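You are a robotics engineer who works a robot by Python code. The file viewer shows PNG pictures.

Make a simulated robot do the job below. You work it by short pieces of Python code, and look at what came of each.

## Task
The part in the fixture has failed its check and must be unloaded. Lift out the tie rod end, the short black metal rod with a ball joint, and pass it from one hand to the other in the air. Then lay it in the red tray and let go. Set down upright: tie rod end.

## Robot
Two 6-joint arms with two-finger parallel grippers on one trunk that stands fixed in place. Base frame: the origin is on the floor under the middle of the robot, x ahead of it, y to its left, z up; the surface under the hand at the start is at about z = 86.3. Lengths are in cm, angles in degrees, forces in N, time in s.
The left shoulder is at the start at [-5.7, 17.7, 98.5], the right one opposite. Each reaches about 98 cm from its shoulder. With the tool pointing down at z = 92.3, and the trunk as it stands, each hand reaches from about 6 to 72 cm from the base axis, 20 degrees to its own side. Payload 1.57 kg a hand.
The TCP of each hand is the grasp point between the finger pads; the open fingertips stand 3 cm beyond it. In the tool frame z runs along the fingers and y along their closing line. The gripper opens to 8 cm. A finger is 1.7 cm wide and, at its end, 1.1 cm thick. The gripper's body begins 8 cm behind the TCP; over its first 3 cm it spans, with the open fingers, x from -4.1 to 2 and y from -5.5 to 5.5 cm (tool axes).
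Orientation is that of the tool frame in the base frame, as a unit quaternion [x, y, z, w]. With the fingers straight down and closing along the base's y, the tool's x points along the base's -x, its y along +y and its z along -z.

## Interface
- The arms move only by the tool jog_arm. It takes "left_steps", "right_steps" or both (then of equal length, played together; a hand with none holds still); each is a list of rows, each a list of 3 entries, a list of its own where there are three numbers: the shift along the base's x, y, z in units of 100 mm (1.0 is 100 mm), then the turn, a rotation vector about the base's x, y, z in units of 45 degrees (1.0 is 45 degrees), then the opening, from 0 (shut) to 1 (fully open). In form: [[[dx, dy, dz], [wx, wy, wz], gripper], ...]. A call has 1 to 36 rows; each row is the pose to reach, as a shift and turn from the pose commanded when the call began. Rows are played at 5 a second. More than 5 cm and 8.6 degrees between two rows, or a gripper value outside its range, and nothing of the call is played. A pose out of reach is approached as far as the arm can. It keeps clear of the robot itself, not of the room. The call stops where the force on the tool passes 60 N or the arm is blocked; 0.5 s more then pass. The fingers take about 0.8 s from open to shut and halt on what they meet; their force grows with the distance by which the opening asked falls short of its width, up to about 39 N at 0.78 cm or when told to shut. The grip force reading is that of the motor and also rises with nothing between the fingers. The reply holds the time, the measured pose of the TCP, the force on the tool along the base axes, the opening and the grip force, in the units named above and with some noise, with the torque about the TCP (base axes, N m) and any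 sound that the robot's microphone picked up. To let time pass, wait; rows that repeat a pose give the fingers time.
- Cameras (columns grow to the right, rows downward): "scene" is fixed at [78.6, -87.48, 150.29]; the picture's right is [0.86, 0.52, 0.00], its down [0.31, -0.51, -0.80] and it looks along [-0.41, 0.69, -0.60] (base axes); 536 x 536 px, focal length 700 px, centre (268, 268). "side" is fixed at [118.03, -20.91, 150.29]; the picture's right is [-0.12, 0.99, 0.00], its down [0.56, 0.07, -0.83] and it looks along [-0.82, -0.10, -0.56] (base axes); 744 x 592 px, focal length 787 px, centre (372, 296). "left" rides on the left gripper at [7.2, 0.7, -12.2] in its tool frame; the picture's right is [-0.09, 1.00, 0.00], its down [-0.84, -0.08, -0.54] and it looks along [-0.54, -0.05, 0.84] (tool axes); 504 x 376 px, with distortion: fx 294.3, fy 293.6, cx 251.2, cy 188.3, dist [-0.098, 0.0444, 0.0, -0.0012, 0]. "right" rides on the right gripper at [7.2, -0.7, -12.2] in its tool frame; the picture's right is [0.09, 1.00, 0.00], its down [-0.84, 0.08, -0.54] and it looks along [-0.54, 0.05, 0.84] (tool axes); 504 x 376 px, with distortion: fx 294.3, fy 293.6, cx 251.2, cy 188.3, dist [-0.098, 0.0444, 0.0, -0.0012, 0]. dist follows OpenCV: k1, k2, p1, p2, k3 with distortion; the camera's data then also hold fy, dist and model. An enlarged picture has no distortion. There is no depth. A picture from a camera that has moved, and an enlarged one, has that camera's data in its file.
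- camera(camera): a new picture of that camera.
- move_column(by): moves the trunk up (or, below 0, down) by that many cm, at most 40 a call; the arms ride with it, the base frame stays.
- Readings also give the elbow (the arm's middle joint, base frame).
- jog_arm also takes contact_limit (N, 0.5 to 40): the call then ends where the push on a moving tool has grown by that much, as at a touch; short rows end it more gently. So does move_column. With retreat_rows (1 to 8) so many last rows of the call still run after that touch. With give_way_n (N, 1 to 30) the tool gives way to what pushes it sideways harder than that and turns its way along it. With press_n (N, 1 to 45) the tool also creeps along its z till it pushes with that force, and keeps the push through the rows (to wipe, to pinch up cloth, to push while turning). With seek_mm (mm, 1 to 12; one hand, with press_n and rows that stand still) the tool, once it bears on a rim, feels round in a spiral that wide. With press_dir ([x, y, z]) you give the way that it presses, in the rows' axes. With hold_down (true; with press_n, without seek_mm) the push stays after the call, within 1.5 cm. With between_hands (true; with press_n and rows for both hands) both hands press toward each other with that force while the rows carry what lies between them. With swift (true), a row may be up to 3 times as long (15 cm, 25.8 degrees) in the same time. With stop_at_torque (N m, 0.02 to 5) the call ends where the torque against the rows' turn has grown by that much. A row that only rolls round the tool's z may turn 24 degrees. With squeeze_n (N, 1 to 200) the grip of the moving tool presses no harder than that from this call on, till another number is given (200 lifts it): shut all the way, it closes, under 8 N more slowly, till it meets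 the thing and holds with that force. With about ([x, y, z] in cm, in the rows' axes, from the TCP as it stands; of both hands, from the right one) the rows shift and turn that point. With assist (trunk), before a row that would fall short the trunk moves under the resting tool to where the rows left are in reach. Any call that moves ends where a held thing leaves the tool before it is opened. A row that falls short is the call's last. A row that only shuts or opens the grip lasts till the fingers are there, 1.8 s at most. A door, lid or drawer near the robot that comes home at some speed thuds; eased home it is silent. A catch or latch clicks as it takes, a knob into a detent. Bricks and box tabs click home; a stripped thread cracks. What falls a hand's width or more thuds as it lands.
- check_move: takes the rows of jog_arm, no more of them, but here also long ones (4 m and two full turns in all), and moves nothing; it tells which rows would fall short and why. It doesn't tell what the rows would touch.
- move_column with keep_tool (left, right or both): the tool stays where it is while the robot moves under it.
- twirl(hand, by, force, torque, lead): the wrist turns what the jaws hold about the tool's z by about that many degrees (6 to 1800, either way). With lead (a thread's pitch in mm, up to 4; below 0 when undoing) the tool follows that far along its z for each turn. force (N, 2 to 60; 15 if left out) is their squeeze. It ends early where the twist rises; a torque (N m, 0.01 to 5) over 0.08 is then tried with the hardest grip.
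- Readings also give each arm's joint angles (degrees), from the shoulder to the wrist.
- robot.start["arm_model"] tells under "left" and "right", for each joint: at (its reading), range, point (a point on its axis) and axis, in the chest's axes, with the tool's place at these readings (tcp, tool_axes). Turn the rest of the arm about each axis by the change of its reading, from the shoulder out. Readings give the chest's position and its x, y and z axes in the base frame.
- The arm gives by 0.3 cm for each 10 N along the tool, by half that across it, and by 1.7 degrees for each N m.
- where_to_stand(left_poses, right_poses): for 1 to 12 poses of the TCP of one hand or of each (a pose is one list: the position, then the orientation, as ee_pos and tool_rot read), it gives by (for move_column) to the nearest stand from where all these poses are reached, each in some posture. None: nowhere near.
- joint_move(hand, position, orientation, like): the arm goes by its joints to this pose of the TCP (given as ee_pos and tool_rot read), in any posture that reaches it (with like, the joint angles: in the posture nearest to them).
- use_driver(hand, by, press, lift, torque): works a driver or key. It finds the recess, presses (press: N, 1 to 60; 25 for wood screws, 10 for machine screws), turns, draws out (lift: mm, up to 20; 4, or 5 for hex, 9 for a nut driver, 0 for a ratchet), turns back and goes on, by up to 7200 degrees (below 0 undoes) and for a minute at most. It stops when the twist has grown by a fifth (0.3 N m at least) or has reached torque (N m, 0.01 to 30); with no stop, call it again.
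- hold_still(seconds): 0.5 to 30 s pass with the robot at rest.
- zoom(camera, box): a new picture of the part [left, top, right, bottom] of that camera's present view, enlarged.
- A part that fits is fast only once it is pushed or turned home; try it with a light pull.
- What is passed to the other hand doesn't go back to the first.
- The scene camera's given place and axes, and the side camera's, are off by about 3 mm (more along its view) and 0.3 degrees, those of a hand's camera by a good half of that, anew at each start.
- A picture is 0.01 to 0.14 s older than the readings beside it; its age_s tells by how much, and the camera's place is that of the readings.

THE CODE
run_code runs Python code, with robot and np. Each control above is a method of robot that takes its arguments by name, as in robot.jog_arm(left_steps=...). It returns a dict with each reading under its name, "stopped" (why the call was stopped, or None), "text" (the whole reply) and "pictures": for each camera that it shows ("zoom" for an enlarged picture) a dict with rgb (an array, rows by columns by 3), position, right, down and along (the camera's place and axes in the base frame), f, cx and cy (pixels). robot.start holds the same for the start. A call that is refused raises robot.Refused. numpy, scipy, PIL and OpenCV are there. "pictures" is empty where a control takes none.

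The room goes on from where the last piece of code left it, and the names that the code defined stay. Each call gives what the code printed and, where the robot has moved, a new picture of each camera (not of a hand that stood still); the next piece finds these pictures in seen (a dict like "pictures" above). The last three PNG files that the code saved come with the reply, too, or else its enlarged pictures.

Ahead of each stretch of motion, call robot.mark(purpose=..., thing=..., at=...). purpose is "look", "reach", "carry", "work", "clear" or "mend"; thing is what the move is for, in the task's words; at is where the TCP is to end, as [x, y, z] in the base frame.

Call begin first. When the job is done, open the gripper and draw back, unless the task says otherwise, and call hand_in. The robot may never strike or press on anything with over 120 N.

Request:
begin()

```text
The code runs in /workdir/runs/start0.
t: 0.0
left_ee_pos: [45.7, -0.67, 113.25]
left_tool_rot: [0.0, 1.0, 0.0, 0.0]
left_contact_force: [0.1, -0.5, -0.6]
left_wrist_torque: [0.04, -0.01, 0.04]
left_finger_gap: 7.98
left_finger_force: 0.1
left_joint angles: [-22.0, 15.5, 0.0, 69.9, -3.2, 82.1, 22.2]
left_elbow: [7.78, 14.01, 129.89]
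right_ee_pos: [32.41, -36.46, 118.59]
right_tool_rot: [0.001, 1.0, 0.0, 0.0]
right_contact_force: [-0.3, 0.3, -0.1]
right_wrist_torque: [0.05, 0.0, 0.0]
right_finger_gap: 8.0
right_finger_force: 0.1
right_joint angles: [31.0, -4.0, 0.0, 65.9, 4.4, 82.7, -31.3]
right_elbow: [-2.79, -16.29, 132.48]
trunk travel left (down, up): [-26.8, 6.0]
chest position: [-8.58, 0.03, 98.9]
chest axes: [[0.989, -0.0002, -0.1478], [0.0002, 1.0, 0.0], [0.1478, 0.0, 0.989]]
at 0 s; pictures: scene, right, left, side
```

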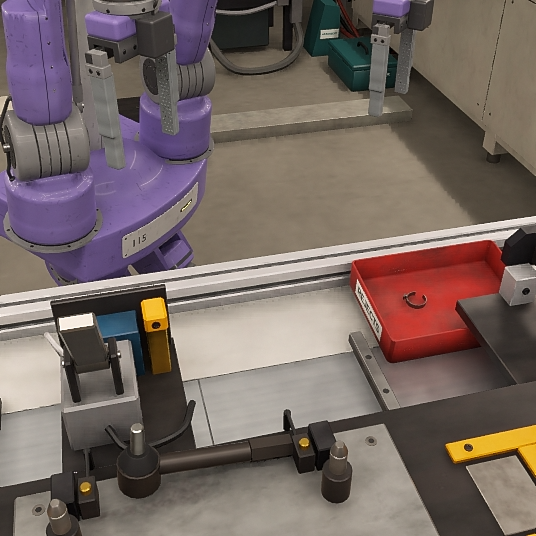

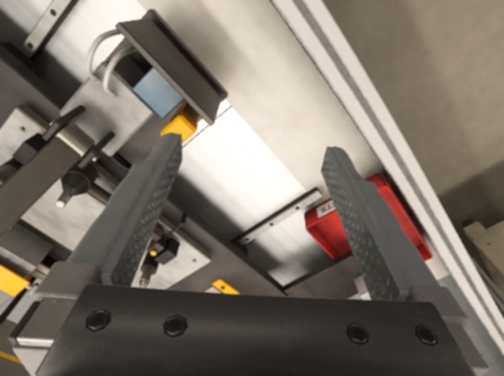

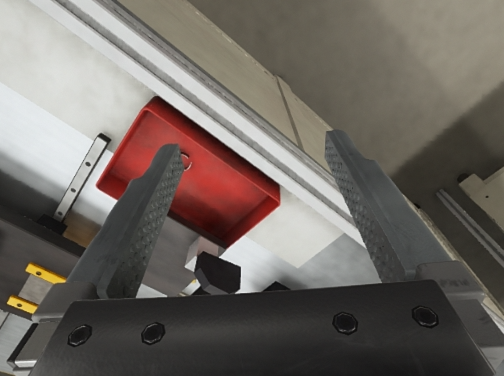

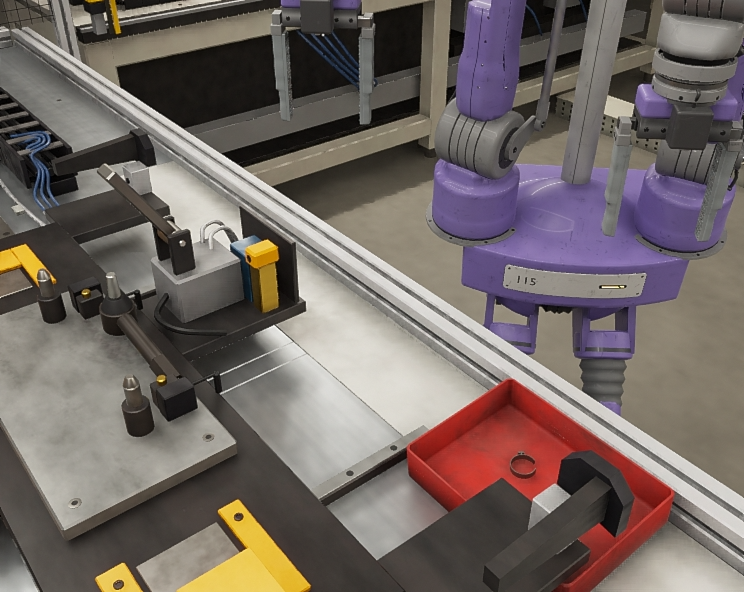

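```python
from PIL import Image
import cv2
print(robot.start.keys())
for k,v in robot.start['pictures'].items():
    print(k,{a:b for a,b in v.items() if a!='rgb'})
def save(p,name):
    Image.fromarray(np.asarray(p['rgb']).astype('uint8')).save(name)
z1=robot.zoom(camera='scene',box=[90,370,370,536])['pictures']['zoom']; save(z1,'z1.png')
z2=robot.zoom(camera='side',box=[20,220,250,450])['pictures']['zoom']; save(z2,'z2.png')
z3=robot.zoom(camera='side',box=[380,350,700,592])['pictures']['zoom']; save(z3,'z3.png')
for z in (z1,z2,z3): print(z['rgb'].shape,{a:b for a,b in z.items() if a!='rgb'})
print(robot.start['arm_model'])
```

```text
dict_keys(['stopped', 'text', 't', 'left_ee_pos', 'left_tool_rot', 'left_contact_force', 'left_wrist_torque', 'left_finger_gap', 'left_finger_force', 'left_joint angles', 'left_elbow', 'right_ee_pos', 'right_tool_rot', 'right_contact_force', 'right_wrist_torque', 'right_finger_gap', 'right_finger_force', 'right_joint angles', 'right_elbow', 'trunk travel left (down, up)', 'chest position', 'chest axes', 'pictures', 'arm_model'])
scene {'position': array([ 78.6 , -87.48, 150.29]), 'right': array([0.8564, 0.5163, 0.    ]), 'down': array([ 0.3078, -0.5106, -0.8028]), 'along': array([-0.4145,  0.6875, -0.5962]), 'f': 700.4, 'cx': 268.0, 'cy': 268.0, 'age_s': 0.022}
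right {'position': array([ 24.94, -37.17, 130.7 ]), 'right': array([-0.0921,  0.9958, -0.    ]), 'down': array([0.8371, 0.0774, 0.5415]), 'along': array([ 0.5392,  0.0498, -0.8407]), 'f': 294.3, 'cx': 251.2, 'cy': 188.3, 'fy': 293.6, 'dist': array([-0.098 ,  0.0444,  0.    , -0.0012,  0.    ]), 'model': 'radial', 'age_s': 0.023}
left {'position': array([ 38.31,  -0.16, 125.41]), 'right': array([ 0.0922,  0.9957, -0.0023]), 'down': array([ 0.8374, -0.0763,  0.5413]), 'along': array([ 0.5388, -0.0518, -0.8409]), 'f': 294.3, 'cx': 251.2, 'cy': 188.3, 'fy': 293.6, 'dist': array([-0.098 ,  0.0444,  0.    , -0.0012,  0.    ]), 'model': 'radial', 'age_s': 0.029}
side {'position': array([118.03, -20.91, 150.29]), 'right': array([-0.117 ,  0.9931,  0.    ]), 'down': array([ 0.557 ,  0.0656, -0.8279]), 'along': array([-0.8222, -0.0968, -0.5608]), 'f': 786.9, 'cx': 372.0, 'cy': 296.0, 'age_s': 0.054}
(536, 536, 3) {'position': array([ 78.6 , -87.48, 150.29]), 'right': array([0.8564, 0.5163, 0.    ]), 'down': array([ 0.3078, -0.5106, -0.8028]), 'along': array([-0.4145,  0.6875, -0.5962]), 'f': 1340.7, 'cx': 340.7, 'cy': 23.0, 'age_s': 0.022}
(592, 744, 3) {'position': array([118.03, -20.91, 150.29]), 'right': array([-0.117 ,  0.9931,  0.    ]), 'down': array([ 0.557 ,  0.0656, -0.8279]), 'along': array([-0.8222, -0.0968, -0.5608]), 'f': 2025.3, 'cx': 957.5, 'cy': 195.6, 'age_s': 0.054}
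(592, 744, 3) {'position': array([118.03, -20.91, 150.29]), 'right': array([-0.117 ,  0.9931,  0.    ]), 'down': array([ 0.557 ,  0.0656, -0.8279]), 'along': array([-0.8222, -0.0968, -0.5608]), 'f': 1829.4, 'cx': -18.6, 'cy': -96.2, 'age_s': 0.054}
{'left': {'at': [-22.02, 15.53, 0.0, 69.9, -3.21, 82.12, 22.23], 'range': [[-129.0, 129.0], [-52.0, 84.0], [0.0, 0.0], [28.0, 167.0], [-164.0, 164.0], [-115.0, 115.0], [-172.0, 172.0]], 'point': [[3.0, 17.66, -16.19], [3.0, 17.66, 0.0], [5.56, 16.62, 9.92], [11.52, 14.21, 33.07], [39.1, 3.06, 43.96], [48.37, -0.69, 43.96], [49.33, -0.69, 37.53]], 'axis': [[0.0, 0.0, 1.0], [0.0, 0.0, 0.0], [0.0, 0.0, 0.0], [0.0, 0.0, 0.0], [-0.9271, 0.375, 0.0], [0.3744, 0.9256, 0.056], [-0.1478, 0.0, 0.989]], 'slides': [False, False, False, False, False, False, False], 'tcp': [51.62, -0.69, 22.2], 'tool_axes': [[-0.989, 0.0002, -0.1478], [0.0002, 1.0, 0.0001], [0.1478, 0.0, -0.989]]}, 'right': {'at': [30.98, -4.0, 0.0, 65.87, 4.4, 82.72, -31.25], 'range': [[-129.0, 129.0], [-52.0, 84.0], [0.0, 0.0], [28.0, 167.0], [-164.0, 164.0], [-115.0, 115.0], [-172.0, 172.0]], 'point': [[3.0, -17.66, -16.19], [3.0, -17.66, 0.0], [2.39, -17.29, 10.27], [0.95, -16.42, 34.24], [25.74, -31.31, 47.19], [34.31, -36.46, 47.19], [35.27, -36.46, 40.76]], 'axis': [[0.0, 0.0, -1.0], [0.0, 0.0, 0.0], [0.0, 0.0, 0.0], [0.0, 0.0, 0.0], [0.8573, -0.5148, 0.0], [0.5133, 0.8548, 0.0768], [0.1479, 0.0, -0.989]], 'slides': [False, False, False, False, False, False, False], 'tcp': [37.56, -36.45, 25.43], 'tool_axes': [[-0.989, 0.0002, -0.1479], [0.0002, 1.0, 0.0001], [0.1479, 0.0, -0.989]]}}
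at 0 s; pictures: z1.png, z2.png, z3.png
```

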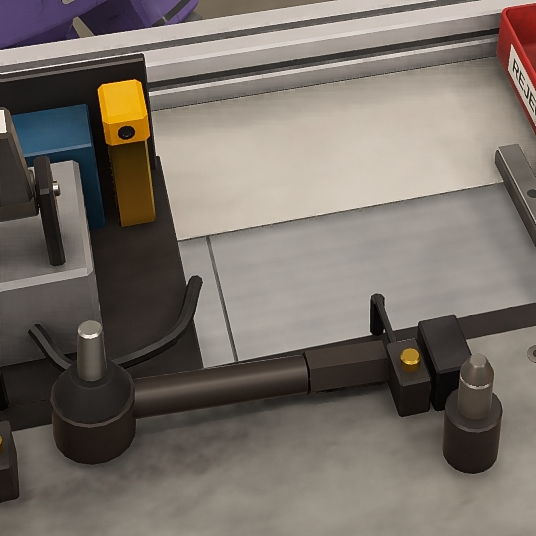

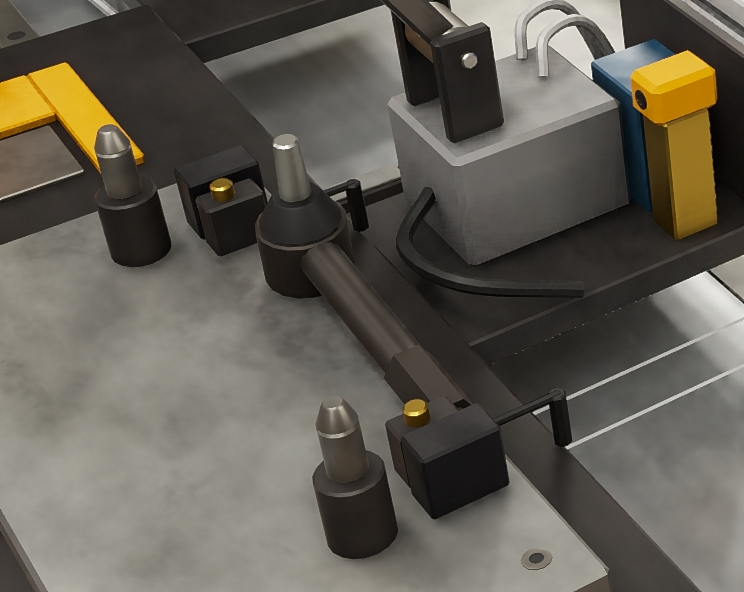

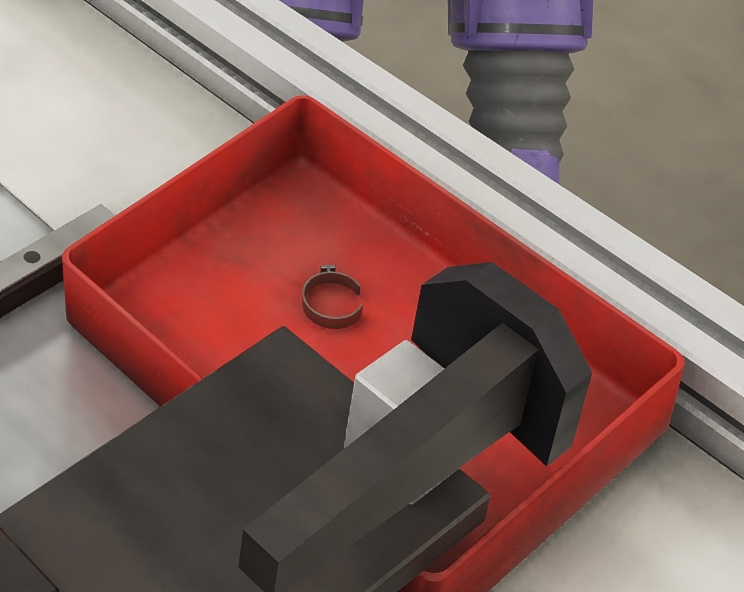

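```python
z4=robot.zoom(camera='scene',box=[336,200,536,400])['pictures']['zoom']; save(z4,'z4.png')
z5=robot.zoom(camera='scene',box=[220,400,350,530])['pictures']['zoom']; save(z5,'z5.png')
z6=robot.zoom(camera='left',box=[80,80,310,310])['pictures']['zoom']; save(z6,'z6.png')
for z in (z4,z5,z6): print(z['rgb'].shape,{a:b for a,b in z.items() if a!='rgb'})
def ray(p,u,v):
    x=(u-p['cx'])/p['f']; y=(v-p['cy'])/p.get('fy',p['f'])
    if 'dist' in p and p['dist'] is not None:
        K=np.array([[p['f'],0,p['cx']],[0,p['fy'],p['cy']],[0,0,1]])
        x,y=cv2.undistortPoints(np.array([[[u,v]]],float),K,np.array(p['dist'],float)).ravel()
    d=np.array(p['along'])+x*np.array(p['right'])+y*np.array(p['down'])
    return np.array(p['position'],float),d/np.linalg.norm(d)
def tri(*obs):
    A=np.zeros((3,3));b=np.zeros(3);R=[ray(*o) for o in obs]
    for o,d in R:
        M=np.eye(3)-np.outer(d,d);A+=M;b+=M@o
    X=np.linalg.solve(A,b)
    return X.round(2),[round(float(np.linalg.norm(np.cross(X-o,d))),2) for o,d in R]
def onz(p,u,v,z):
    o,d=ray(p,u,v);return (o+d*(z-o[2])/d[2]).round(2)
def proj(p,X):
    X=np.array(X,float)-p['position'];c=np.array([X@p['right'],X@p['down'],X@p['along']])
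    if 'dist' in p and p['dist'] is not None:
        K=np.array([[p['f'],0,p['cx']],[0,p['fy'],p['cy']],[0,0,1]])
        return cv2.projectPoints(c.reshape(1,3),np.zeros(3),np.zeros(3),K,np.array(p['dist'],float))[0].ravel()
    return np.array([p['cx']+p['f']*c[0]/c[2],p['cy']+p['f']*c[1]/c[2]])
print('stud top',tri((z1,90,328),(z2,285,141)))
print('gold R',tri((z1,410,355),(z2,416,406)))
print('pin R top',tri((z1,478,358),(z2,333,402)))
```

```text
(536, 536, 3) {'position': array([ 78.6 , -87.48, 150.29]), 'right': array([0.8564, 0.5163, 0.    ]), 'down': array([ 0.3078, -0.5106, -0.8028]), 'along': array([-0.4145,  0.6875, -0.5962]), 'f': 1876.9, 'cx': -182.2, 'cy': 182.2, 'age_s': 0.022}
(536, 536, 3) {'position': array([ 78.6 , -87.48, 150.29]), 'right': array([0.8564, 0.5163, 0.    ]), 'down': array([ 0.3078, -0.5106, -0.8028]), 'along': array([-0.4145,  0.6875, -0.5962]), 'f': 2887.6, 'cx': 197.9, 'cy': -544.2, 'age_s': 0.022}
(376, 504, 3) {'position': array([ 38.31,  -0.16, 125.41]), 'right': array([ 0.0922,  0.9957, -0.0023]), 'down': array([ 0.8374, -0.0763,  0.5413]), 'along': array([ 0.5388, -0.0518, -0.8409]), 'f': 462.0, 'cx': 344.4, 'cy': 176.9, 'age_s': 0.029}
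stud top (array([ 47.87, -58.58, 102.93]), [0.04, 0.04])
gold R (array([ 59.5 , -49.3 ,  98.64]), [0.0, 0.0])
pin R top (array([ 63.54, -50.49, 102.14]), [0.04, 0.04])
at 0 s; pictures: z4.png, z5.png, z6.png
```

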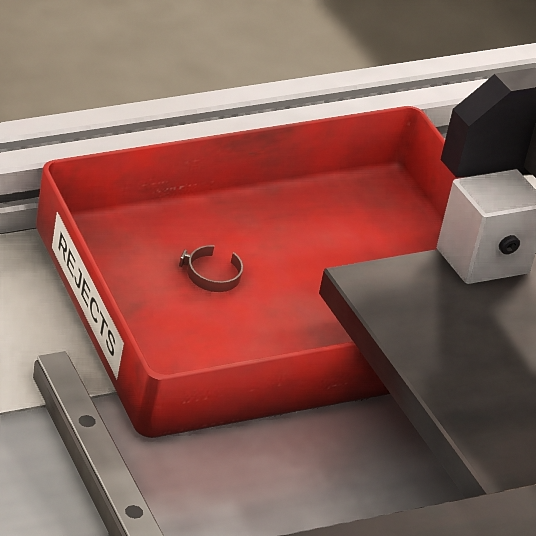

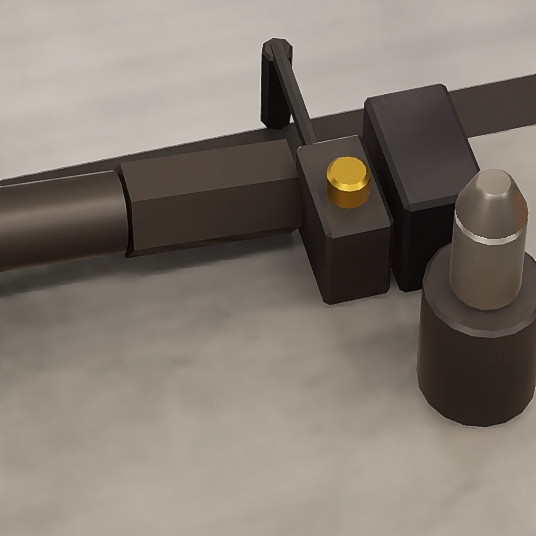

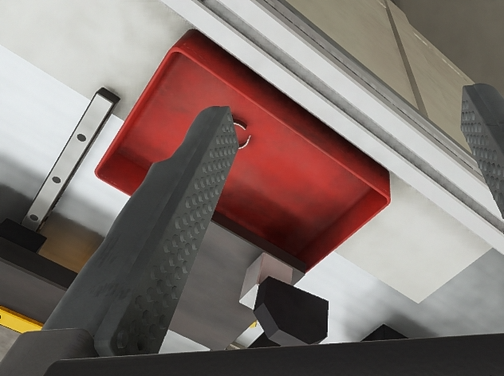

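```python
z7=robot.zoom(camera='side',box=[120,330,220,430])['pictures']['zoom']; save(z7,'z7.png')
z8=robot.zoom(camera='side',box=[70,260,170,360])['pictures']['zoom']; save(z8,'z8.png')
z9=robot.zoom(camera='scene',box=[90,410,190,510])['pictures']['zoom']; save(z9,'z9.png')
print('tray A (back, robot right)',tri((z4,46,163),(z3,300,96)),tri((z4,46,163),(z3,300,96),(z6,192,29)))
print('tray B (front, right)',tri((z4,153,378),(z3,64,256)),tri((z4,153,378),(z3,64,256),(z6,95,173)))
print('tray C (back,left)',tri((z4,417,107),(z3,683,357)),tri((z4,417,107),(z3,683,357),(z6,389,171)))
print('tray D',tri((z3,437,580),(z6,389,203)))
print('tray B bottom',tri((z4,145,436),(z3,67,320)))
print('plate corner',tri((z4,326,268),(z3,283,326)))
print('ring',tri((z4,215,265),(z3,333,295)))
```

```text
tray A (back, robot right) (array([ 47.94, -13.45,  92.54]), [0.13, 0.13]) (array([ 46.85, -12.57,  91.43]), [0.69, 0.8, 0.62])
tray B (front, right) (array([ 58.62, -24.13,  90.95]), [0.05, 0.05]) (array([ 58.36, -24.17,  90.77]), [0.27, 0.1, 0.31])
tray C (back,left) (array([62.95,  1.79, 92.53]), [0.08, 0.08]) (array([61.61,  2.35, 91.06]), [1.47, 0.04, 1.46])
tray D (array([68.26, -2.71, 83.39]), [4.66, 4.66])
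tray B bottom (array([ 58.58, -23.87,  86.9 ]), [0.11, 0.11])
plate corner (array([ 63.38, -14.59,  92.8 ]), [0.11, 0.11])
ring (array([ 57.17, -11.82,  88.5 ]), [0.07, 0.07])
at 0 s; pictures: z7.png, z8.png, z9.png
```

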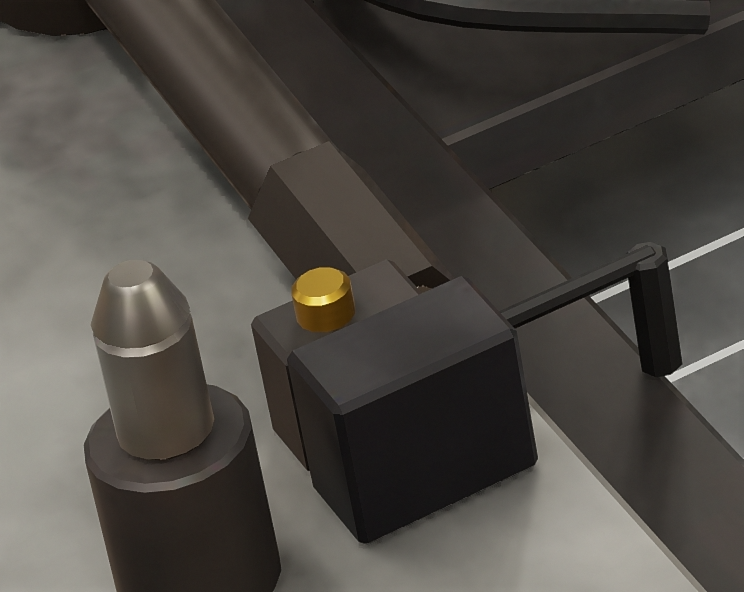

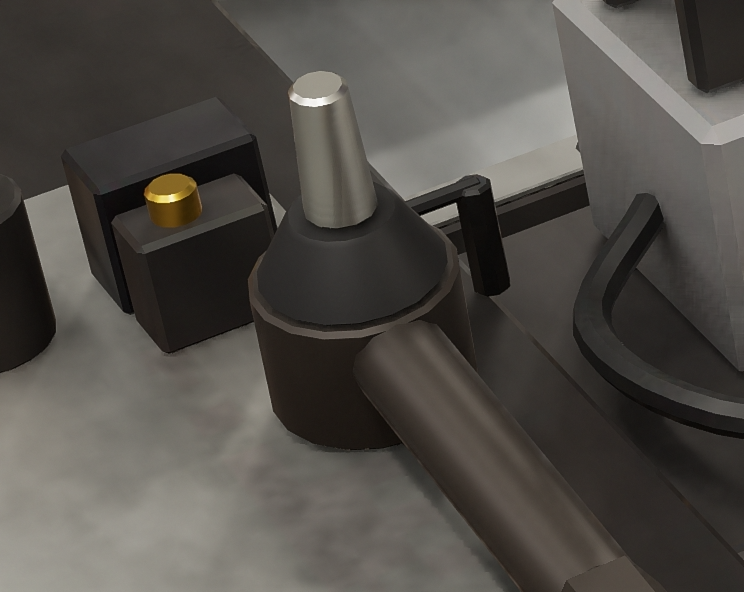

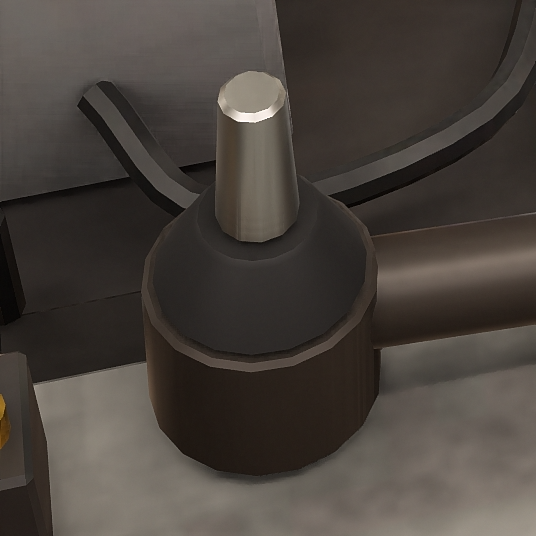

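```python
za=robot.zoom(camera='side',box=[395,370,555,520])['pictures']['zoom']; save(za,'za.png')
zb=robot.zoom(camera='scene',box=[340,245,460,365])['pictures']['zoom']; save(zb,'zb.png')
zc=robot.zoom(camera='scene',box=[426,215,536,325])['pictures']['zoom']; save(zc,'zc.png')
print('stud top',tri((z9,251,92),(z8,318,85)))
```

```text
stud top (array([ 47.84, -58.57, 102.95]), [0.05, 0.05])
at 0 s; pictures: za.png, zb.png, zc.png
```

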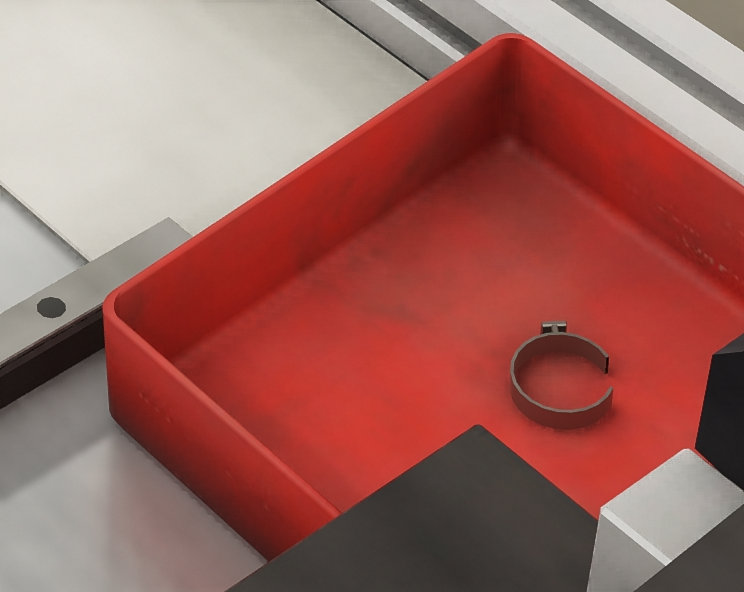

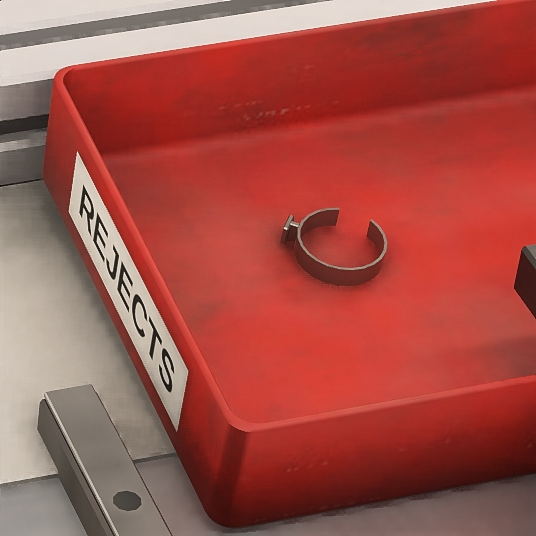

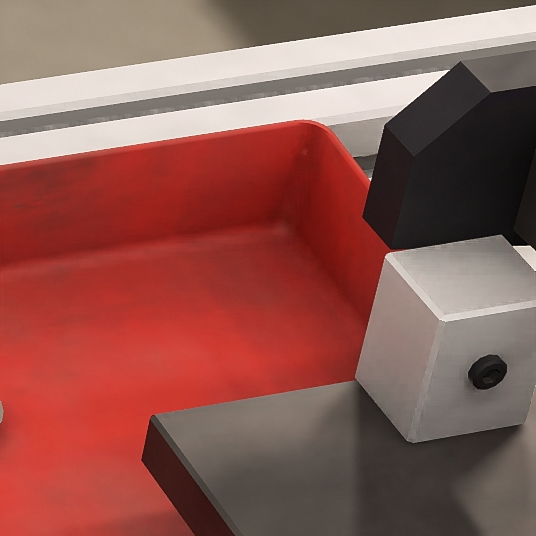

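```python
U=np.array([np.cos(np.radians(45.3)),np.sin(np.radians(45.3)),0]);V=np.array([U[1],-U[0],0]);Z=np.array([0,0,1.])
def uv(X): X=np.array(X,float);return np.array([X@U,X@V,X[2]]).round(2)
def T(n,*o):
    X,r=tri(*o);print(n,X,r,'uvz',uv(X));return X
T('A',(za,511,36),(zb,60,70))
T('B',(za,107,300),(zb,237,425))
T('C',(z3,681,357),(zc,318,122))
T('B bottom',(za,112,418),(zb,226,525))
T('ring end far',(za,607,356),(zb,339,209))
T('ring end near',(za,612,389),(zb,372,220))
T('ring screw',(za,554,325),(zb,287,226))
T('plate corner',(za,479,425),(zc,153,415))
T('block top corner 1',(za,689,449),(zc,386,254))
T('block top corner 2',(za,603,509),(zc,441,319))
T('bar hole',(za,51,307),(zb,126,501))
T('bar corner',(za,170,218),(zb,46,392))
T('clamp c1',(z3,421,285),(zc,386,124))
T('clamp c2',(z3,452,267),(zc,461,62))
T('clamp c3',(z3,412,337),(zc,363,217))
T('plate corner far',(z3,0,515),(z4,484,492))
print(onz(z3,489,493,92.8),uv(onz(z3,489,493,92.8)))
print('D',onz(z3,437,580,91),uv(onz(z3,437,580,91)))
for z in (87,87.5,88,88.5,89):
    print(z,'floorA',uv(onz(za,510,138,z)),'floorC',uv(onz(zc,286,226,z)))
T('stud top',(z9,251,92),(z8,318,85))
T('hex start top a',(z7,329,141),(z5,120,163))
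T('hex start top b',(z7,272,167),(z5,133,193))
T('hex start side',(z7,249,216),(z5,133,249))
T('hex end top a',(z7,432,266),(z5,287,139))
T('block bottom',(z7,364,543),(z5,484,280))
T('sensor bottom',(z7,274,427),(z5,327,303))
```

```text
A [ 47.92 -13.31  92.47] [0.13, 0.13] uvz [24.25 43.42 92.47]
B [ 58.58 -24.12  91.1 ] [0.03, 0.03] uvz [24.06 58.6  91.1 ]
C [62.93  1.72 92.53] [0.1, 0.1] uvz [45.49 43.52 92.53]
B bottom [ 58.65 -23.81  86.88] [0.14, 0.14] uvz [24.33 58.44 86.88]
ring end far [ 56.63 -10.62  88.71] [0.08, 0.08] uvz [32.28 47.72 88.71]
ring end near [ 57.71 -10.53  88.62] [0.11, 0.11] uvz [33.11 48.43 88.62]
ring screw [ 55.45 -11.99  88.5 ] [0.06, 0.06] uvz [30.48 47.85 88.5 ]
plate corner [ 63.34 -14.55  92.74] [0.1, 0.1] uvz [34.21 55.26 92.74]
block top corner 1 [ 67.5  -10.29  96.95] [0.11, 0.11] uvz [40.17 55.22 96.95]
block top corner 2 [ 69.49 -12.31  96.93] [0.11, 0.11] uvz [40.13 58.05 96.93]
bar hole [ 56.23 -25.77  88.34] [0.06, 0.06] uvz [21.23 58.09 88.34]
bar corner [ 52.26 -22.73  88.3 ] [0.05, 0.05] uvz [20.6  53.13 88.3 ]
clamp c1 [ 66.96  -9.96 100.11] [0.63, 0.63] uvz [ 40.02  54.6  100.11]
clamp c2 [ 68.2   -9.27 102.21] [0.49, 0.49] uvz [ 41.38  55.   102.21]
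clamp c3 [66.93 -9.93 97.18] [0.57, 0.57] uvz [40.02 54.56 97.18]
plate corner far [ 73.97 -25.33  92.58] [0.13, 0.13] uvz [34.03 70.39 92.58]
[71.11 -7.02 92.8 ] [45.03 55.48 92.8 ]
D [73.88 -8.96 91.  ] [45.6  58.82 91.  ]
87 floorA [23.46 41.92 87.  ] floorC [46.7  41.31 87.  ]
87.5 floorA [23.81 42.37 87.5 ] floorC [46.28 41.91 87.5 ]
88 floorA [24.16 42.82 88.  ] floorC [45.85 42.51 88.  ]
88.5 floorA [24.52 43.26 88.5 ] floorC [45.43 43.11 88.5 ]
89 floorA [24.87 43.71 89.  ] floorC [45.01 43.71 89.  ]
stud top [ 47.84 -58.57 102.95] [0.05, 0.05] uvz [ -7.98  75.2  102.95]
hex start top a [ 54.54 -51.06  97.66] [0.01, 0.01] uvz [ 2.07 74.68 97.66]
hex start top b [ 55.38 -51.77  97.75] [0.07, 0.07] uvz [ 2.16 75.78 97.75]
hex start side [ 55.67 -52.32  96.7 ] [0.02, 0.02] uvz [ 1.97 76.37 96.7 ]
hex end top a [ 57.37 -48.24  97.35] [0.0, 0.0] uvz [ 6.06 74.71 97.35]
block bottom [ 62.49 -48.05  95.46] [0.05, 0.05] uvz [ 9.8  78.22 95.46]
sensor bottom [ 59.78 -50.55  95.49] [0.02, 0.02] uvz [ 6.12 78.05 95.49]
at 0 s; pictures: none, as the robot has not moved
```

```python
zd=robot.zoom(camera='side',box=[70,140,320,350])['pictures']['zoom']; save(zd,'zd.png')
ze=robot.zoom(camera='scene',box=[0,276,260,536])['pictures']['zoom']; save(ze,'ze.png')
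zf=robot.zoom(camera='right',box=[0,60,260,320])['pictures']['zoom']; save(zf,'zf.png')
```

```text
at 0 s; pictures: zd.png, ze.png, zf.png
```

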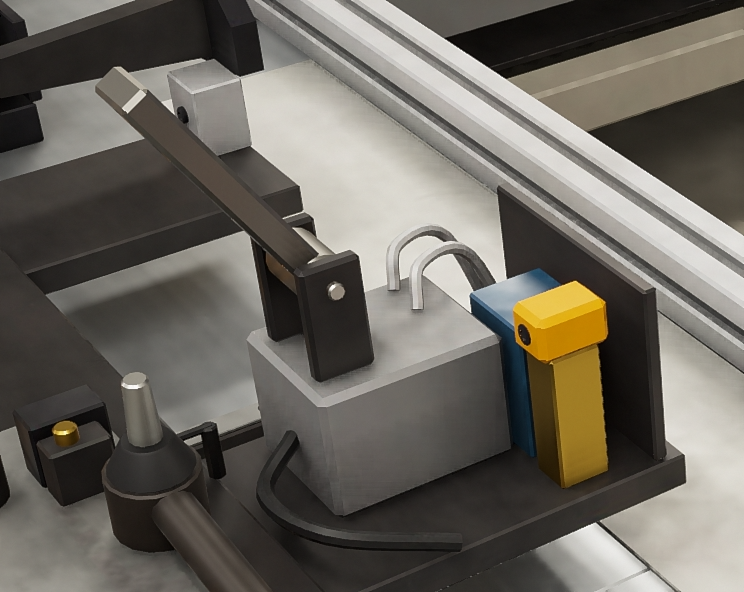

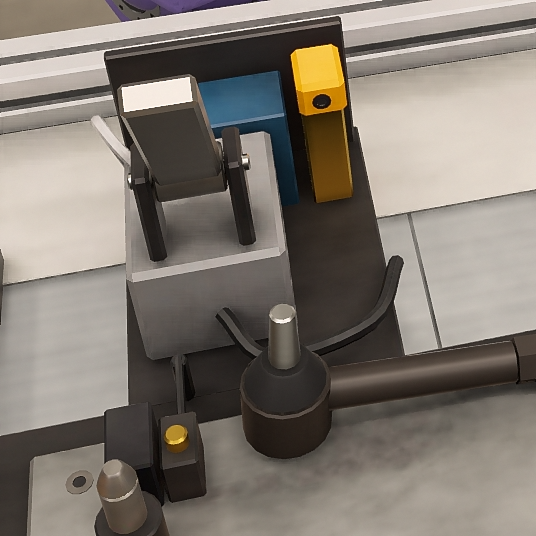

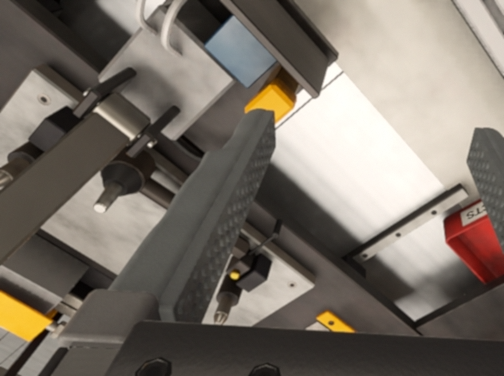

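```python
zg=robot.zoom(camera='side',box=[484,0,744,260])['pictures']['zoom']; save(zg,'zg.png')
zh=robot.zoom(camera='scene',box=[50,0,230,180])['pictures']['zoom']; save(zh,'zh.png')
zi=robot.zoom(camera='side',box=[250,0,400,135])['pictures']['zoom']; save(zi,'zi.png')
```

```text
at 0 s; pictures: zg.png, zh.png, zi.png
```

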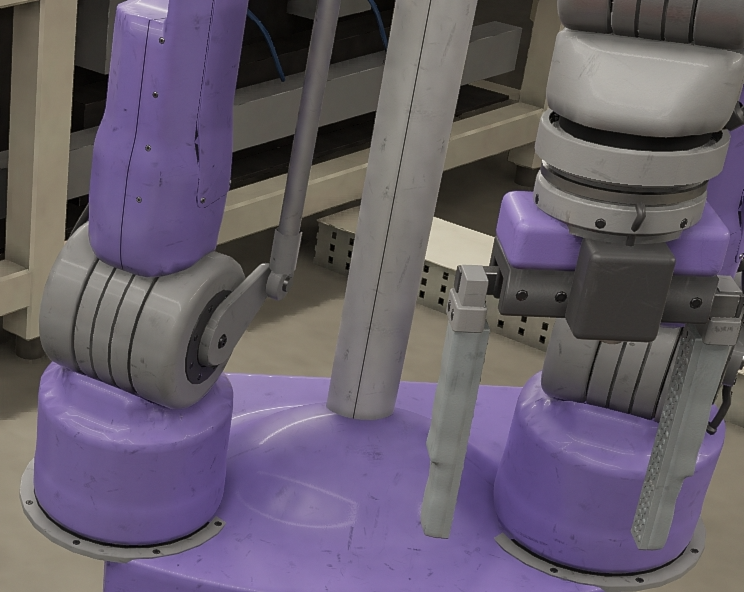

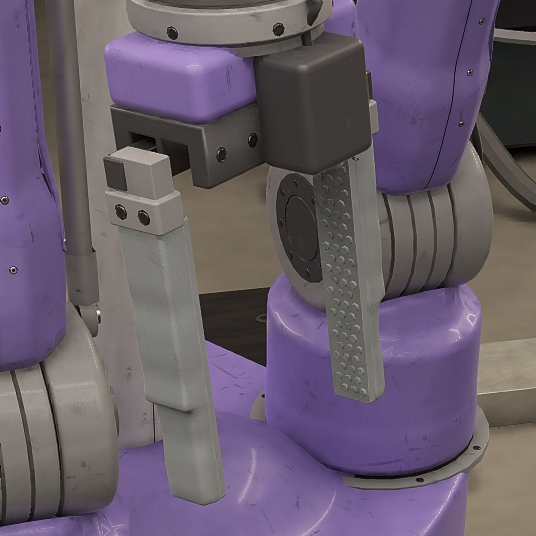

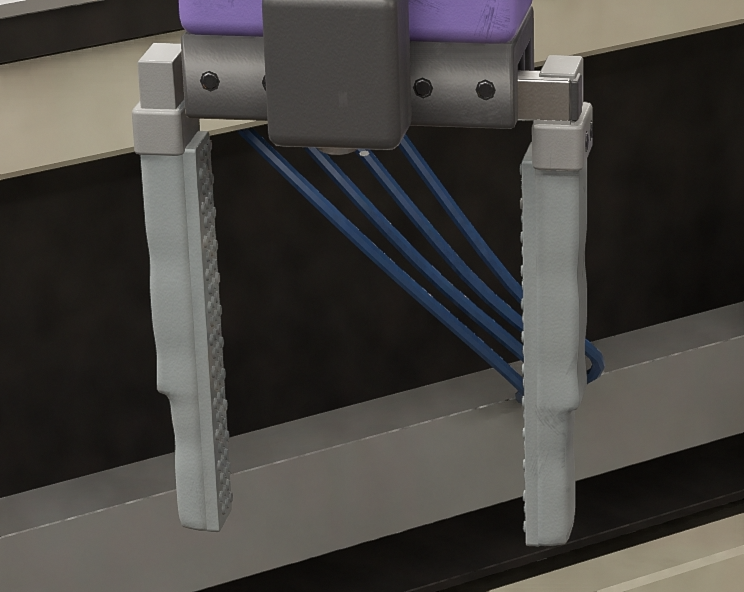

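```python
T('lever tip +u low',(zd,123,116),(ze,193,102))
T('lever tip +u high',(zd,146,93),(ze,190,77))
T('lever tip -u low',(zd,96,88),(ze,124,111))
T('lever tip -u high',(zd,117,67),(ze,122,86))
T('pivot bolt',(zd,337,291),(ze,247,161))
T('box corner',(zd,325,402),(ze,284,255))
T('box corner2',(zd,248,338),(ze,131,278))
T('cable end',(zd,461,541),(ze,397,260))
T('cable start',(zd,291,436),(ze,222,312))
T('gold L',(zd,65,427),(ze,176,433))
T('yellow top',(zd,524,334),(ze,322,101))
T('backplate',(zd,654,289),(ze,340,17))
# fingers as calibration check
print('right finger tips')
for s in (-1,1):
    for dx in (-.85,.85):
        P=[32.41+dx,-36.46+s*4,118.59-3]
        print(P,proj(zh,P).round(0),proj(zi,P).round(0))
for s in (-1,1):
    P=[45.7+.85,-.67+s*4,113.25-3];print(P,proj(zg,P).round(0))
from PIL import ImageDraw
def part_pts(c,yaw,tilt,R=2.05,H=3.0,h=1.75,r=1.0,L=14.5,S=7.45):
    a=np.array([np.cos(np.radians(yaw)),np.sin(np.radians(yaw)),0]);b=np.array([-a[1],a[0],0])
    t=np.radians(tilt);ax=a*np.cos(t)-Z*np.sin(t);up=Z*np.cos(t)+a*np.sin(t)
    return part_lines(c,ax,b,up,R,H,h,r,L,S)
def part_lines(c,ax,b,up,R=2.05,H=3.0,h=1.75,r=1.0,L=14.5,S=7.45):
    th=np.linspace(0,2*np.pi,49)[:,None];c=np.array(c,float)
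    out=[c+R*(np.cos(th)*ax+np.sin(th)*b),c+H*up+R*(np.cos(th)*ax+np.sin(th)*b),c+S*up+0.55*(np.cos(th)*ax+np.sin(th)*b)]
    for s in (R,6,L-4,L): out.append(c+h*up+s*ax+r*(np.cos(th)*up+np.sin(th)*b))
    return out
def overlay(p,lines,name,col=(0,255,0)):
    im=Image.fromarray(np.asarray(p['rgb']).astype('uint8'));im=im.point(lambda x:int(255*(x/255)**0.7));d=ImageDraw.Draw(im)
    for l in lines: d.line([tuple(proj(p,X)) for X in l],fill=col,width=1)
    im.save(name)
c0=-8.5*U+75.2*V+95.62*Z
Ls=part_pts(c0,45.3,4.0)
overlay(z9,Ls,'o1.png');overlay(z8,Ls,'o2.png');overlay(z5,Ls,'o3.png')
```

```text
lever tip +u low [ 44.67 -58.36 112.97] [0.03, 0.03] uvz [-10.06  72.8  112.97]
lever tip +u high [ 43.95 -57.66 113.54] [0.07, 0.07] uvz [-10.07  71.8  113.54]
lever tip -u low [ 42.82 -60.2  113.12] [0.03, 0.03] uvz [-12.67  72.78 113.12]
lever tip -u high [ 42.17 -59.53 113.69] [0.09, 0.09] uvz [-12.65  71.85 113.69]
pivot bolt [ 40.79 -52.56 103.29] [0.06, 0.06] uvz [ -8.67  65.96 103.29]
box corner [ 42.79 -53.14  98.8 ] [0.23, 0.23] uvz [-7.67 67.79 98.8 ]
box corner2 [ 37.85 -58.18  98.84] [0.01, 0.01] uvz [-14.73  67.83  98.84]
cable end [ 44.77 -47.14  93.69] [0.03, 0.03] uvz [-2.02 64.98 93.69]
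cable start [ 40.7  -55.71  95.7 ] [0.01, 0.01] uvz [-10.97  68.12  95.7 ]
gold L [ 45.47 -63.41  98.69] [0.07, 0.07] uvz [-13.09  76.92  98.69]
yellow top [ 39.11 -45.19 100.7 ] [0.04, 0.04] uvz [ -4.61  59.59 100.7 ]
backplate [ 36.37 -40.02 101.69] [0.05, 0.05] uvz [ -2.86  54.   101.69]
right finger tips
[31.559999999999995, -40.46, 115.59] [189. 492.] [231. 525.]
[33.26, -40.46, 115.59] [227. 504.] [218. 549.]
[31.559999999999995, -32.46, 115.59] [332. 405.] [527. 538.]
[33.26, -32.46, 115.59] [368. 415.] [519. 562.]
[46.550000000000004, -4.67, 110.25] [448. 548.]
[46.550000000000004, 3.33, 110.25] [634. 559.]
at 0 s; pictures: o1.png, o2.png, o3.png
```

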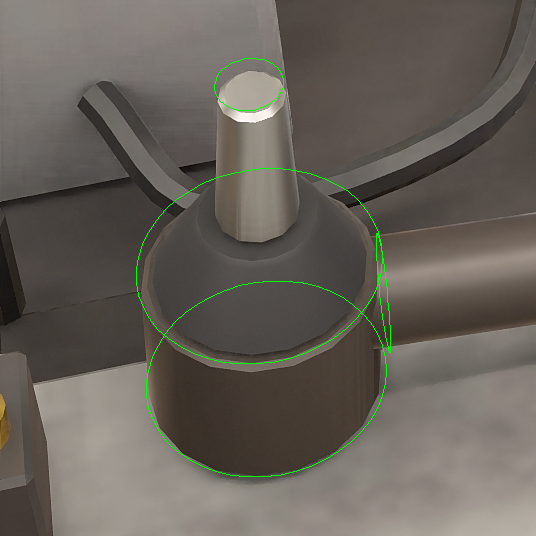

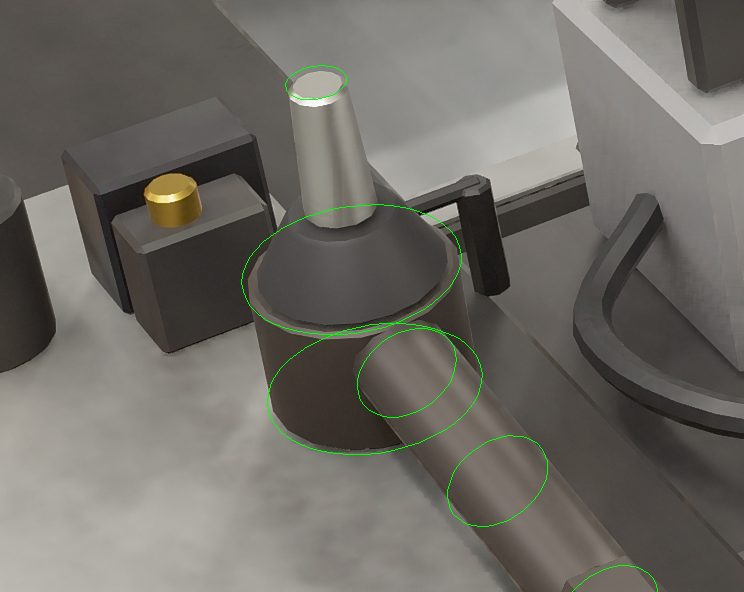

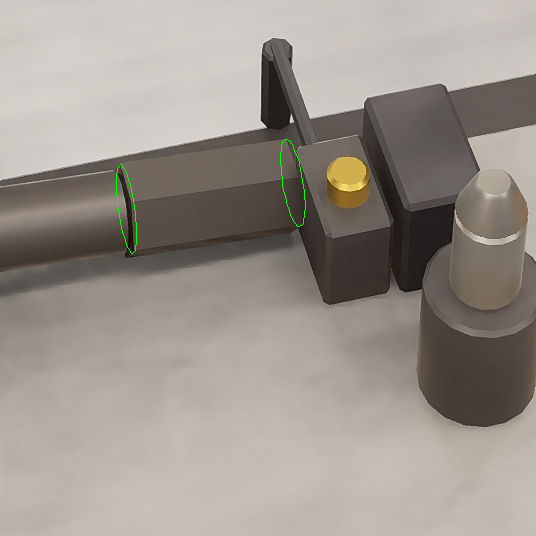

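```python
from scipy.spatial.transform import Rotation as Rot, Slerp
rad=np.radians
def W(u,v,z): return u*U+v*V+z*Z
def frame(zt,xt):
    zt=zt/np.linalg.norm(zt);xt=xt-zt*(xt@zt);xt/=np.linalg.norm(xt)
    return Rot.from_matrix(np.c_[xt,np.cross(zt,xt),zt])
def partR(yaw,tilt,roll=0):  # x: head->hex, z: stud; tilt>0 hex end down; roll>0 stud away from robot
    return Rot.from_euler('ZYX',[yaw,tilt,roll],degrees=True)
def grip_in_part(s,lean,roll,xsign,depth):
    # lean>0: body toward hex; roll>0: body away from the robot; depth: tips beyond rod axis
    R=Rot.from_euler('XY',[roll,lean],degrees=True)
    zt=-R.apply([0,0,1.]);xt=xsign*R.apply([1.,0,0])
    return np.array([s,0,0])-zt*(3-depth),frame(zt,xt)
def comp(A,B): return A[0]+A[1].apply(B[0]),A[1]*B[1]
def inv(A): return -A[1].inv().apply(A[0]),A[1].inv()
def row(P0,P,g): return [list(map(float,(P[0]-P0[0])/10)),list(map(float,(P[1]*P0[1].inv()).as_rotvec(degrees=True)/45)),float(g)]
def pose(r,h): return np.array(r[h+'_ee_pos'],float),Rot.from_quat(r[h+'_tool_rot'])
cmd={h:pose(robot.start,h) for h in('left','right')}
part0=(W(-8.38,75.2,97.37),partR(45.3,4))
for roll in (0,5,8,12):
    G=comp(part0,grip_in_part(3.5,-4,roll,-1,0.9))
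    Gup=(G[0]+[0,0,10],G[1])
    r=robot.check_move(right_steps=[row(cmd['right'],Gup,.5),row(cmd['right'],G,.5)])
    print(roll,G[0].round(1),r['text'])
# rail
sc=robot.start['pictures']['scene'];sd=robot.start['pictures']['side']
for z in (90,92,94,96):
    print(z,uv(onz(zc,0,85,z)),uv(onz(z3,744,305,z)),uv(onz(z6,192,29,z)),uv(onz(z6,389,171,z)))
```

```text
0 [ 50.  -56.4  99.2] right hand would fall short: row 1 (row 1: the arm is stretched; short by 1.4 cm and 2.0 degrees; another posture of the arm reaches the last pose; with assist the robot looks for a place from which the rows are in reach)
5 [ 50.1 -56.5  99.2] right hand would fall short: row 1, 2 (row 1: the arm is stretched; short by 3.9 cm and 6.0 degrees; another posture of the arm reaches the last pose; with assist the robot looks for a place from which the rows are in reach)
8 [ 50.2 -56.6  99.2] right hand would fall short: row 1, 2 (row 1: the arm is stretched; short by 5.1 cm and 8.0 degrees; another posture of the arm reaches the last pose; with assist the robot looks for a place from which the rows are in reach)
12 [ 50.3 -56.7  99.2] right hand would fall short: row 1, 2 (row 1: the arm is stretched; short by 6.6 cm and 11.0 degrees; the last pose is in reach with the trunk moved by 5.0 cm; with assist the robot looks for a place from which the rows are in reach)
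90 [39.04 35.76 90.  ] [44.53 36.44 90.  ] [23.91 42.06 90.  ] [43.95 41.95 90.  ]
92 [37.53 38.47 92.  ] [45.3 38.5 92. ] [24.07 41.22 92.  ] [42.98 41.13 92.  ]
94 [36.   41.17 94.  ] [46.09 40.56 94.  ] [24.23 40.4  94.  ] [42.02 40.3  94.  ]
96 [34.48 43.88 96.  ] [46.88 42.62 96.  ] [24.39 39.56 96.  ] [41.05 39.47 96.  ]
at 0 s; pictures: scene, side
```

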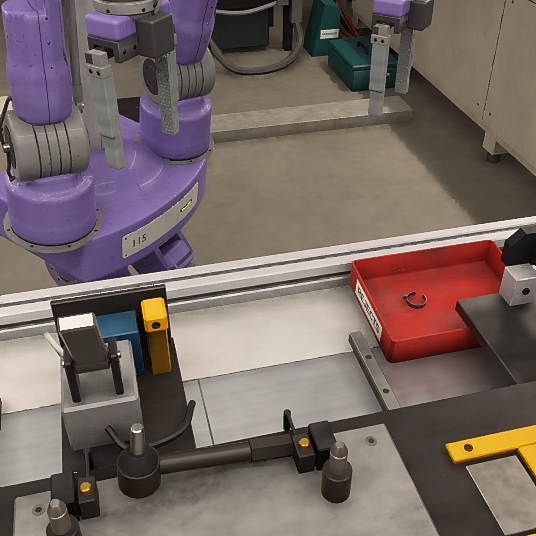

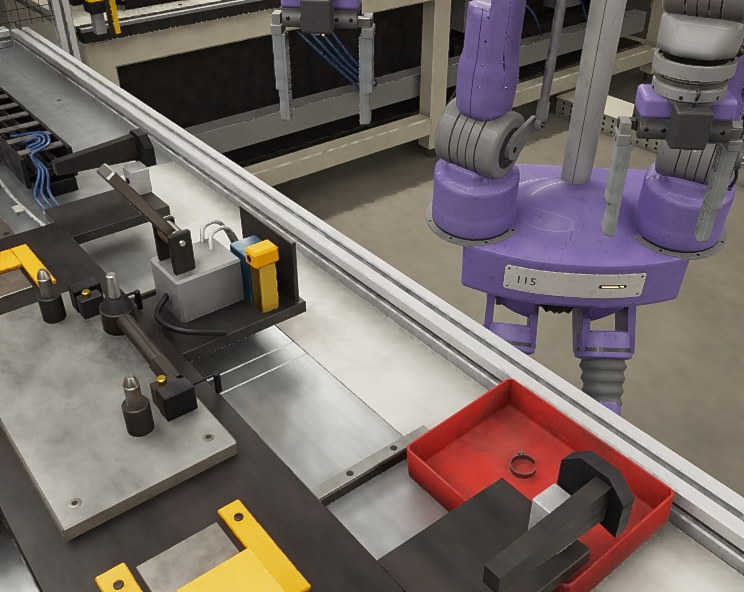

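```python
for h in('left','right'):
    P=robot.start['pictures'][h]['position'];print(h,proj(sc,P),proj(sd,P))
a=robot.zoom(camera='scene',box=[0,0,130,130])['pictures']['zoom']; save(a,'a.png')
b=robot.zoom(camera='scene',box=[320,0,440,120])['pictures']['zoom']; save(b,'b.png')
c=robot.zoom(camera='side',box=[610,10,744,120])['pictures']['zoom']; save(c,'c.png')
G=comp(part0,grip_in_part(3.5,-4,0,-1,0.9))
r=robot.check_move(right_steps=[row(cmd['right'],(G[0]+W(du,dv,dz),G[1]),.5) for du,dv,dz in [(6,-4,8),(3,0,5),(0,0,0),(0,0,2),(0,0,4),(0,0,5),(3,0,5),(5,-1,6)]])
print(r['text'])
# handover candidates
for yaw in (68,80,90):
  for sL,lean,roll in ((8,20,-12),(8,25,-12),(7.5,30,-12),(7,35,-12),(8,25,-20),(9,20,-12),(9,30,-12)):
    PH=(np.array([48,-20,106.]),partR(yaw,-10,0))
    GR=comp(PH,grip_in_part(3.5,-4,0,-1,0.9));GL=comp(PH,grip_in_part(sL,lean,roll,1,0.8))
    r=robot.check_move(right_steps=[row(cmd['right'],GR,.2)],left_steps=[row(cmd['left'],GL,.5)])
    print(yaw,sL,lean,roll,r['text'])
```

```text
left [348.91967058 -15.11810818] [675.97663949  68.07703556]
right [63.74365932 -2.69399291] [325.57770133 -28.11965885]
every row is in reach
68 8 20 -12 every row is in reach
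68 8 25 -12 every row is in reach
68 7.5 30 -12 every row is in reach
68 7 35 -12 every row is in reach
68 8 25 -20 every row is in reach
68 9 20 -12 every row is in reach
68 9 30 -12 every row is in reach
80 8 20 -12 every row is in reach
80 8 25 -12 every row is in reach
80 7.5 30 -12 every row is in reach
80 7 35 -12 every row is in reach
80 8 25 -20 every row is in reach
80 9 20 -12 every row is in reach
80 9 30 -12 every row is in reach
90 8 20 -12 every row is in reach
90 8 25 -12 every row is in reach
90 7.5 30 -12 every row is in reach
90 7 35 -12 every row is in reach
90 8 25 -20 every row is in reach
90 9 20 -12 every row is in reach
90 9 30 -12 every row is in reach
at 0 s; pictures: scene, side, a.png, b.png, c.png
```

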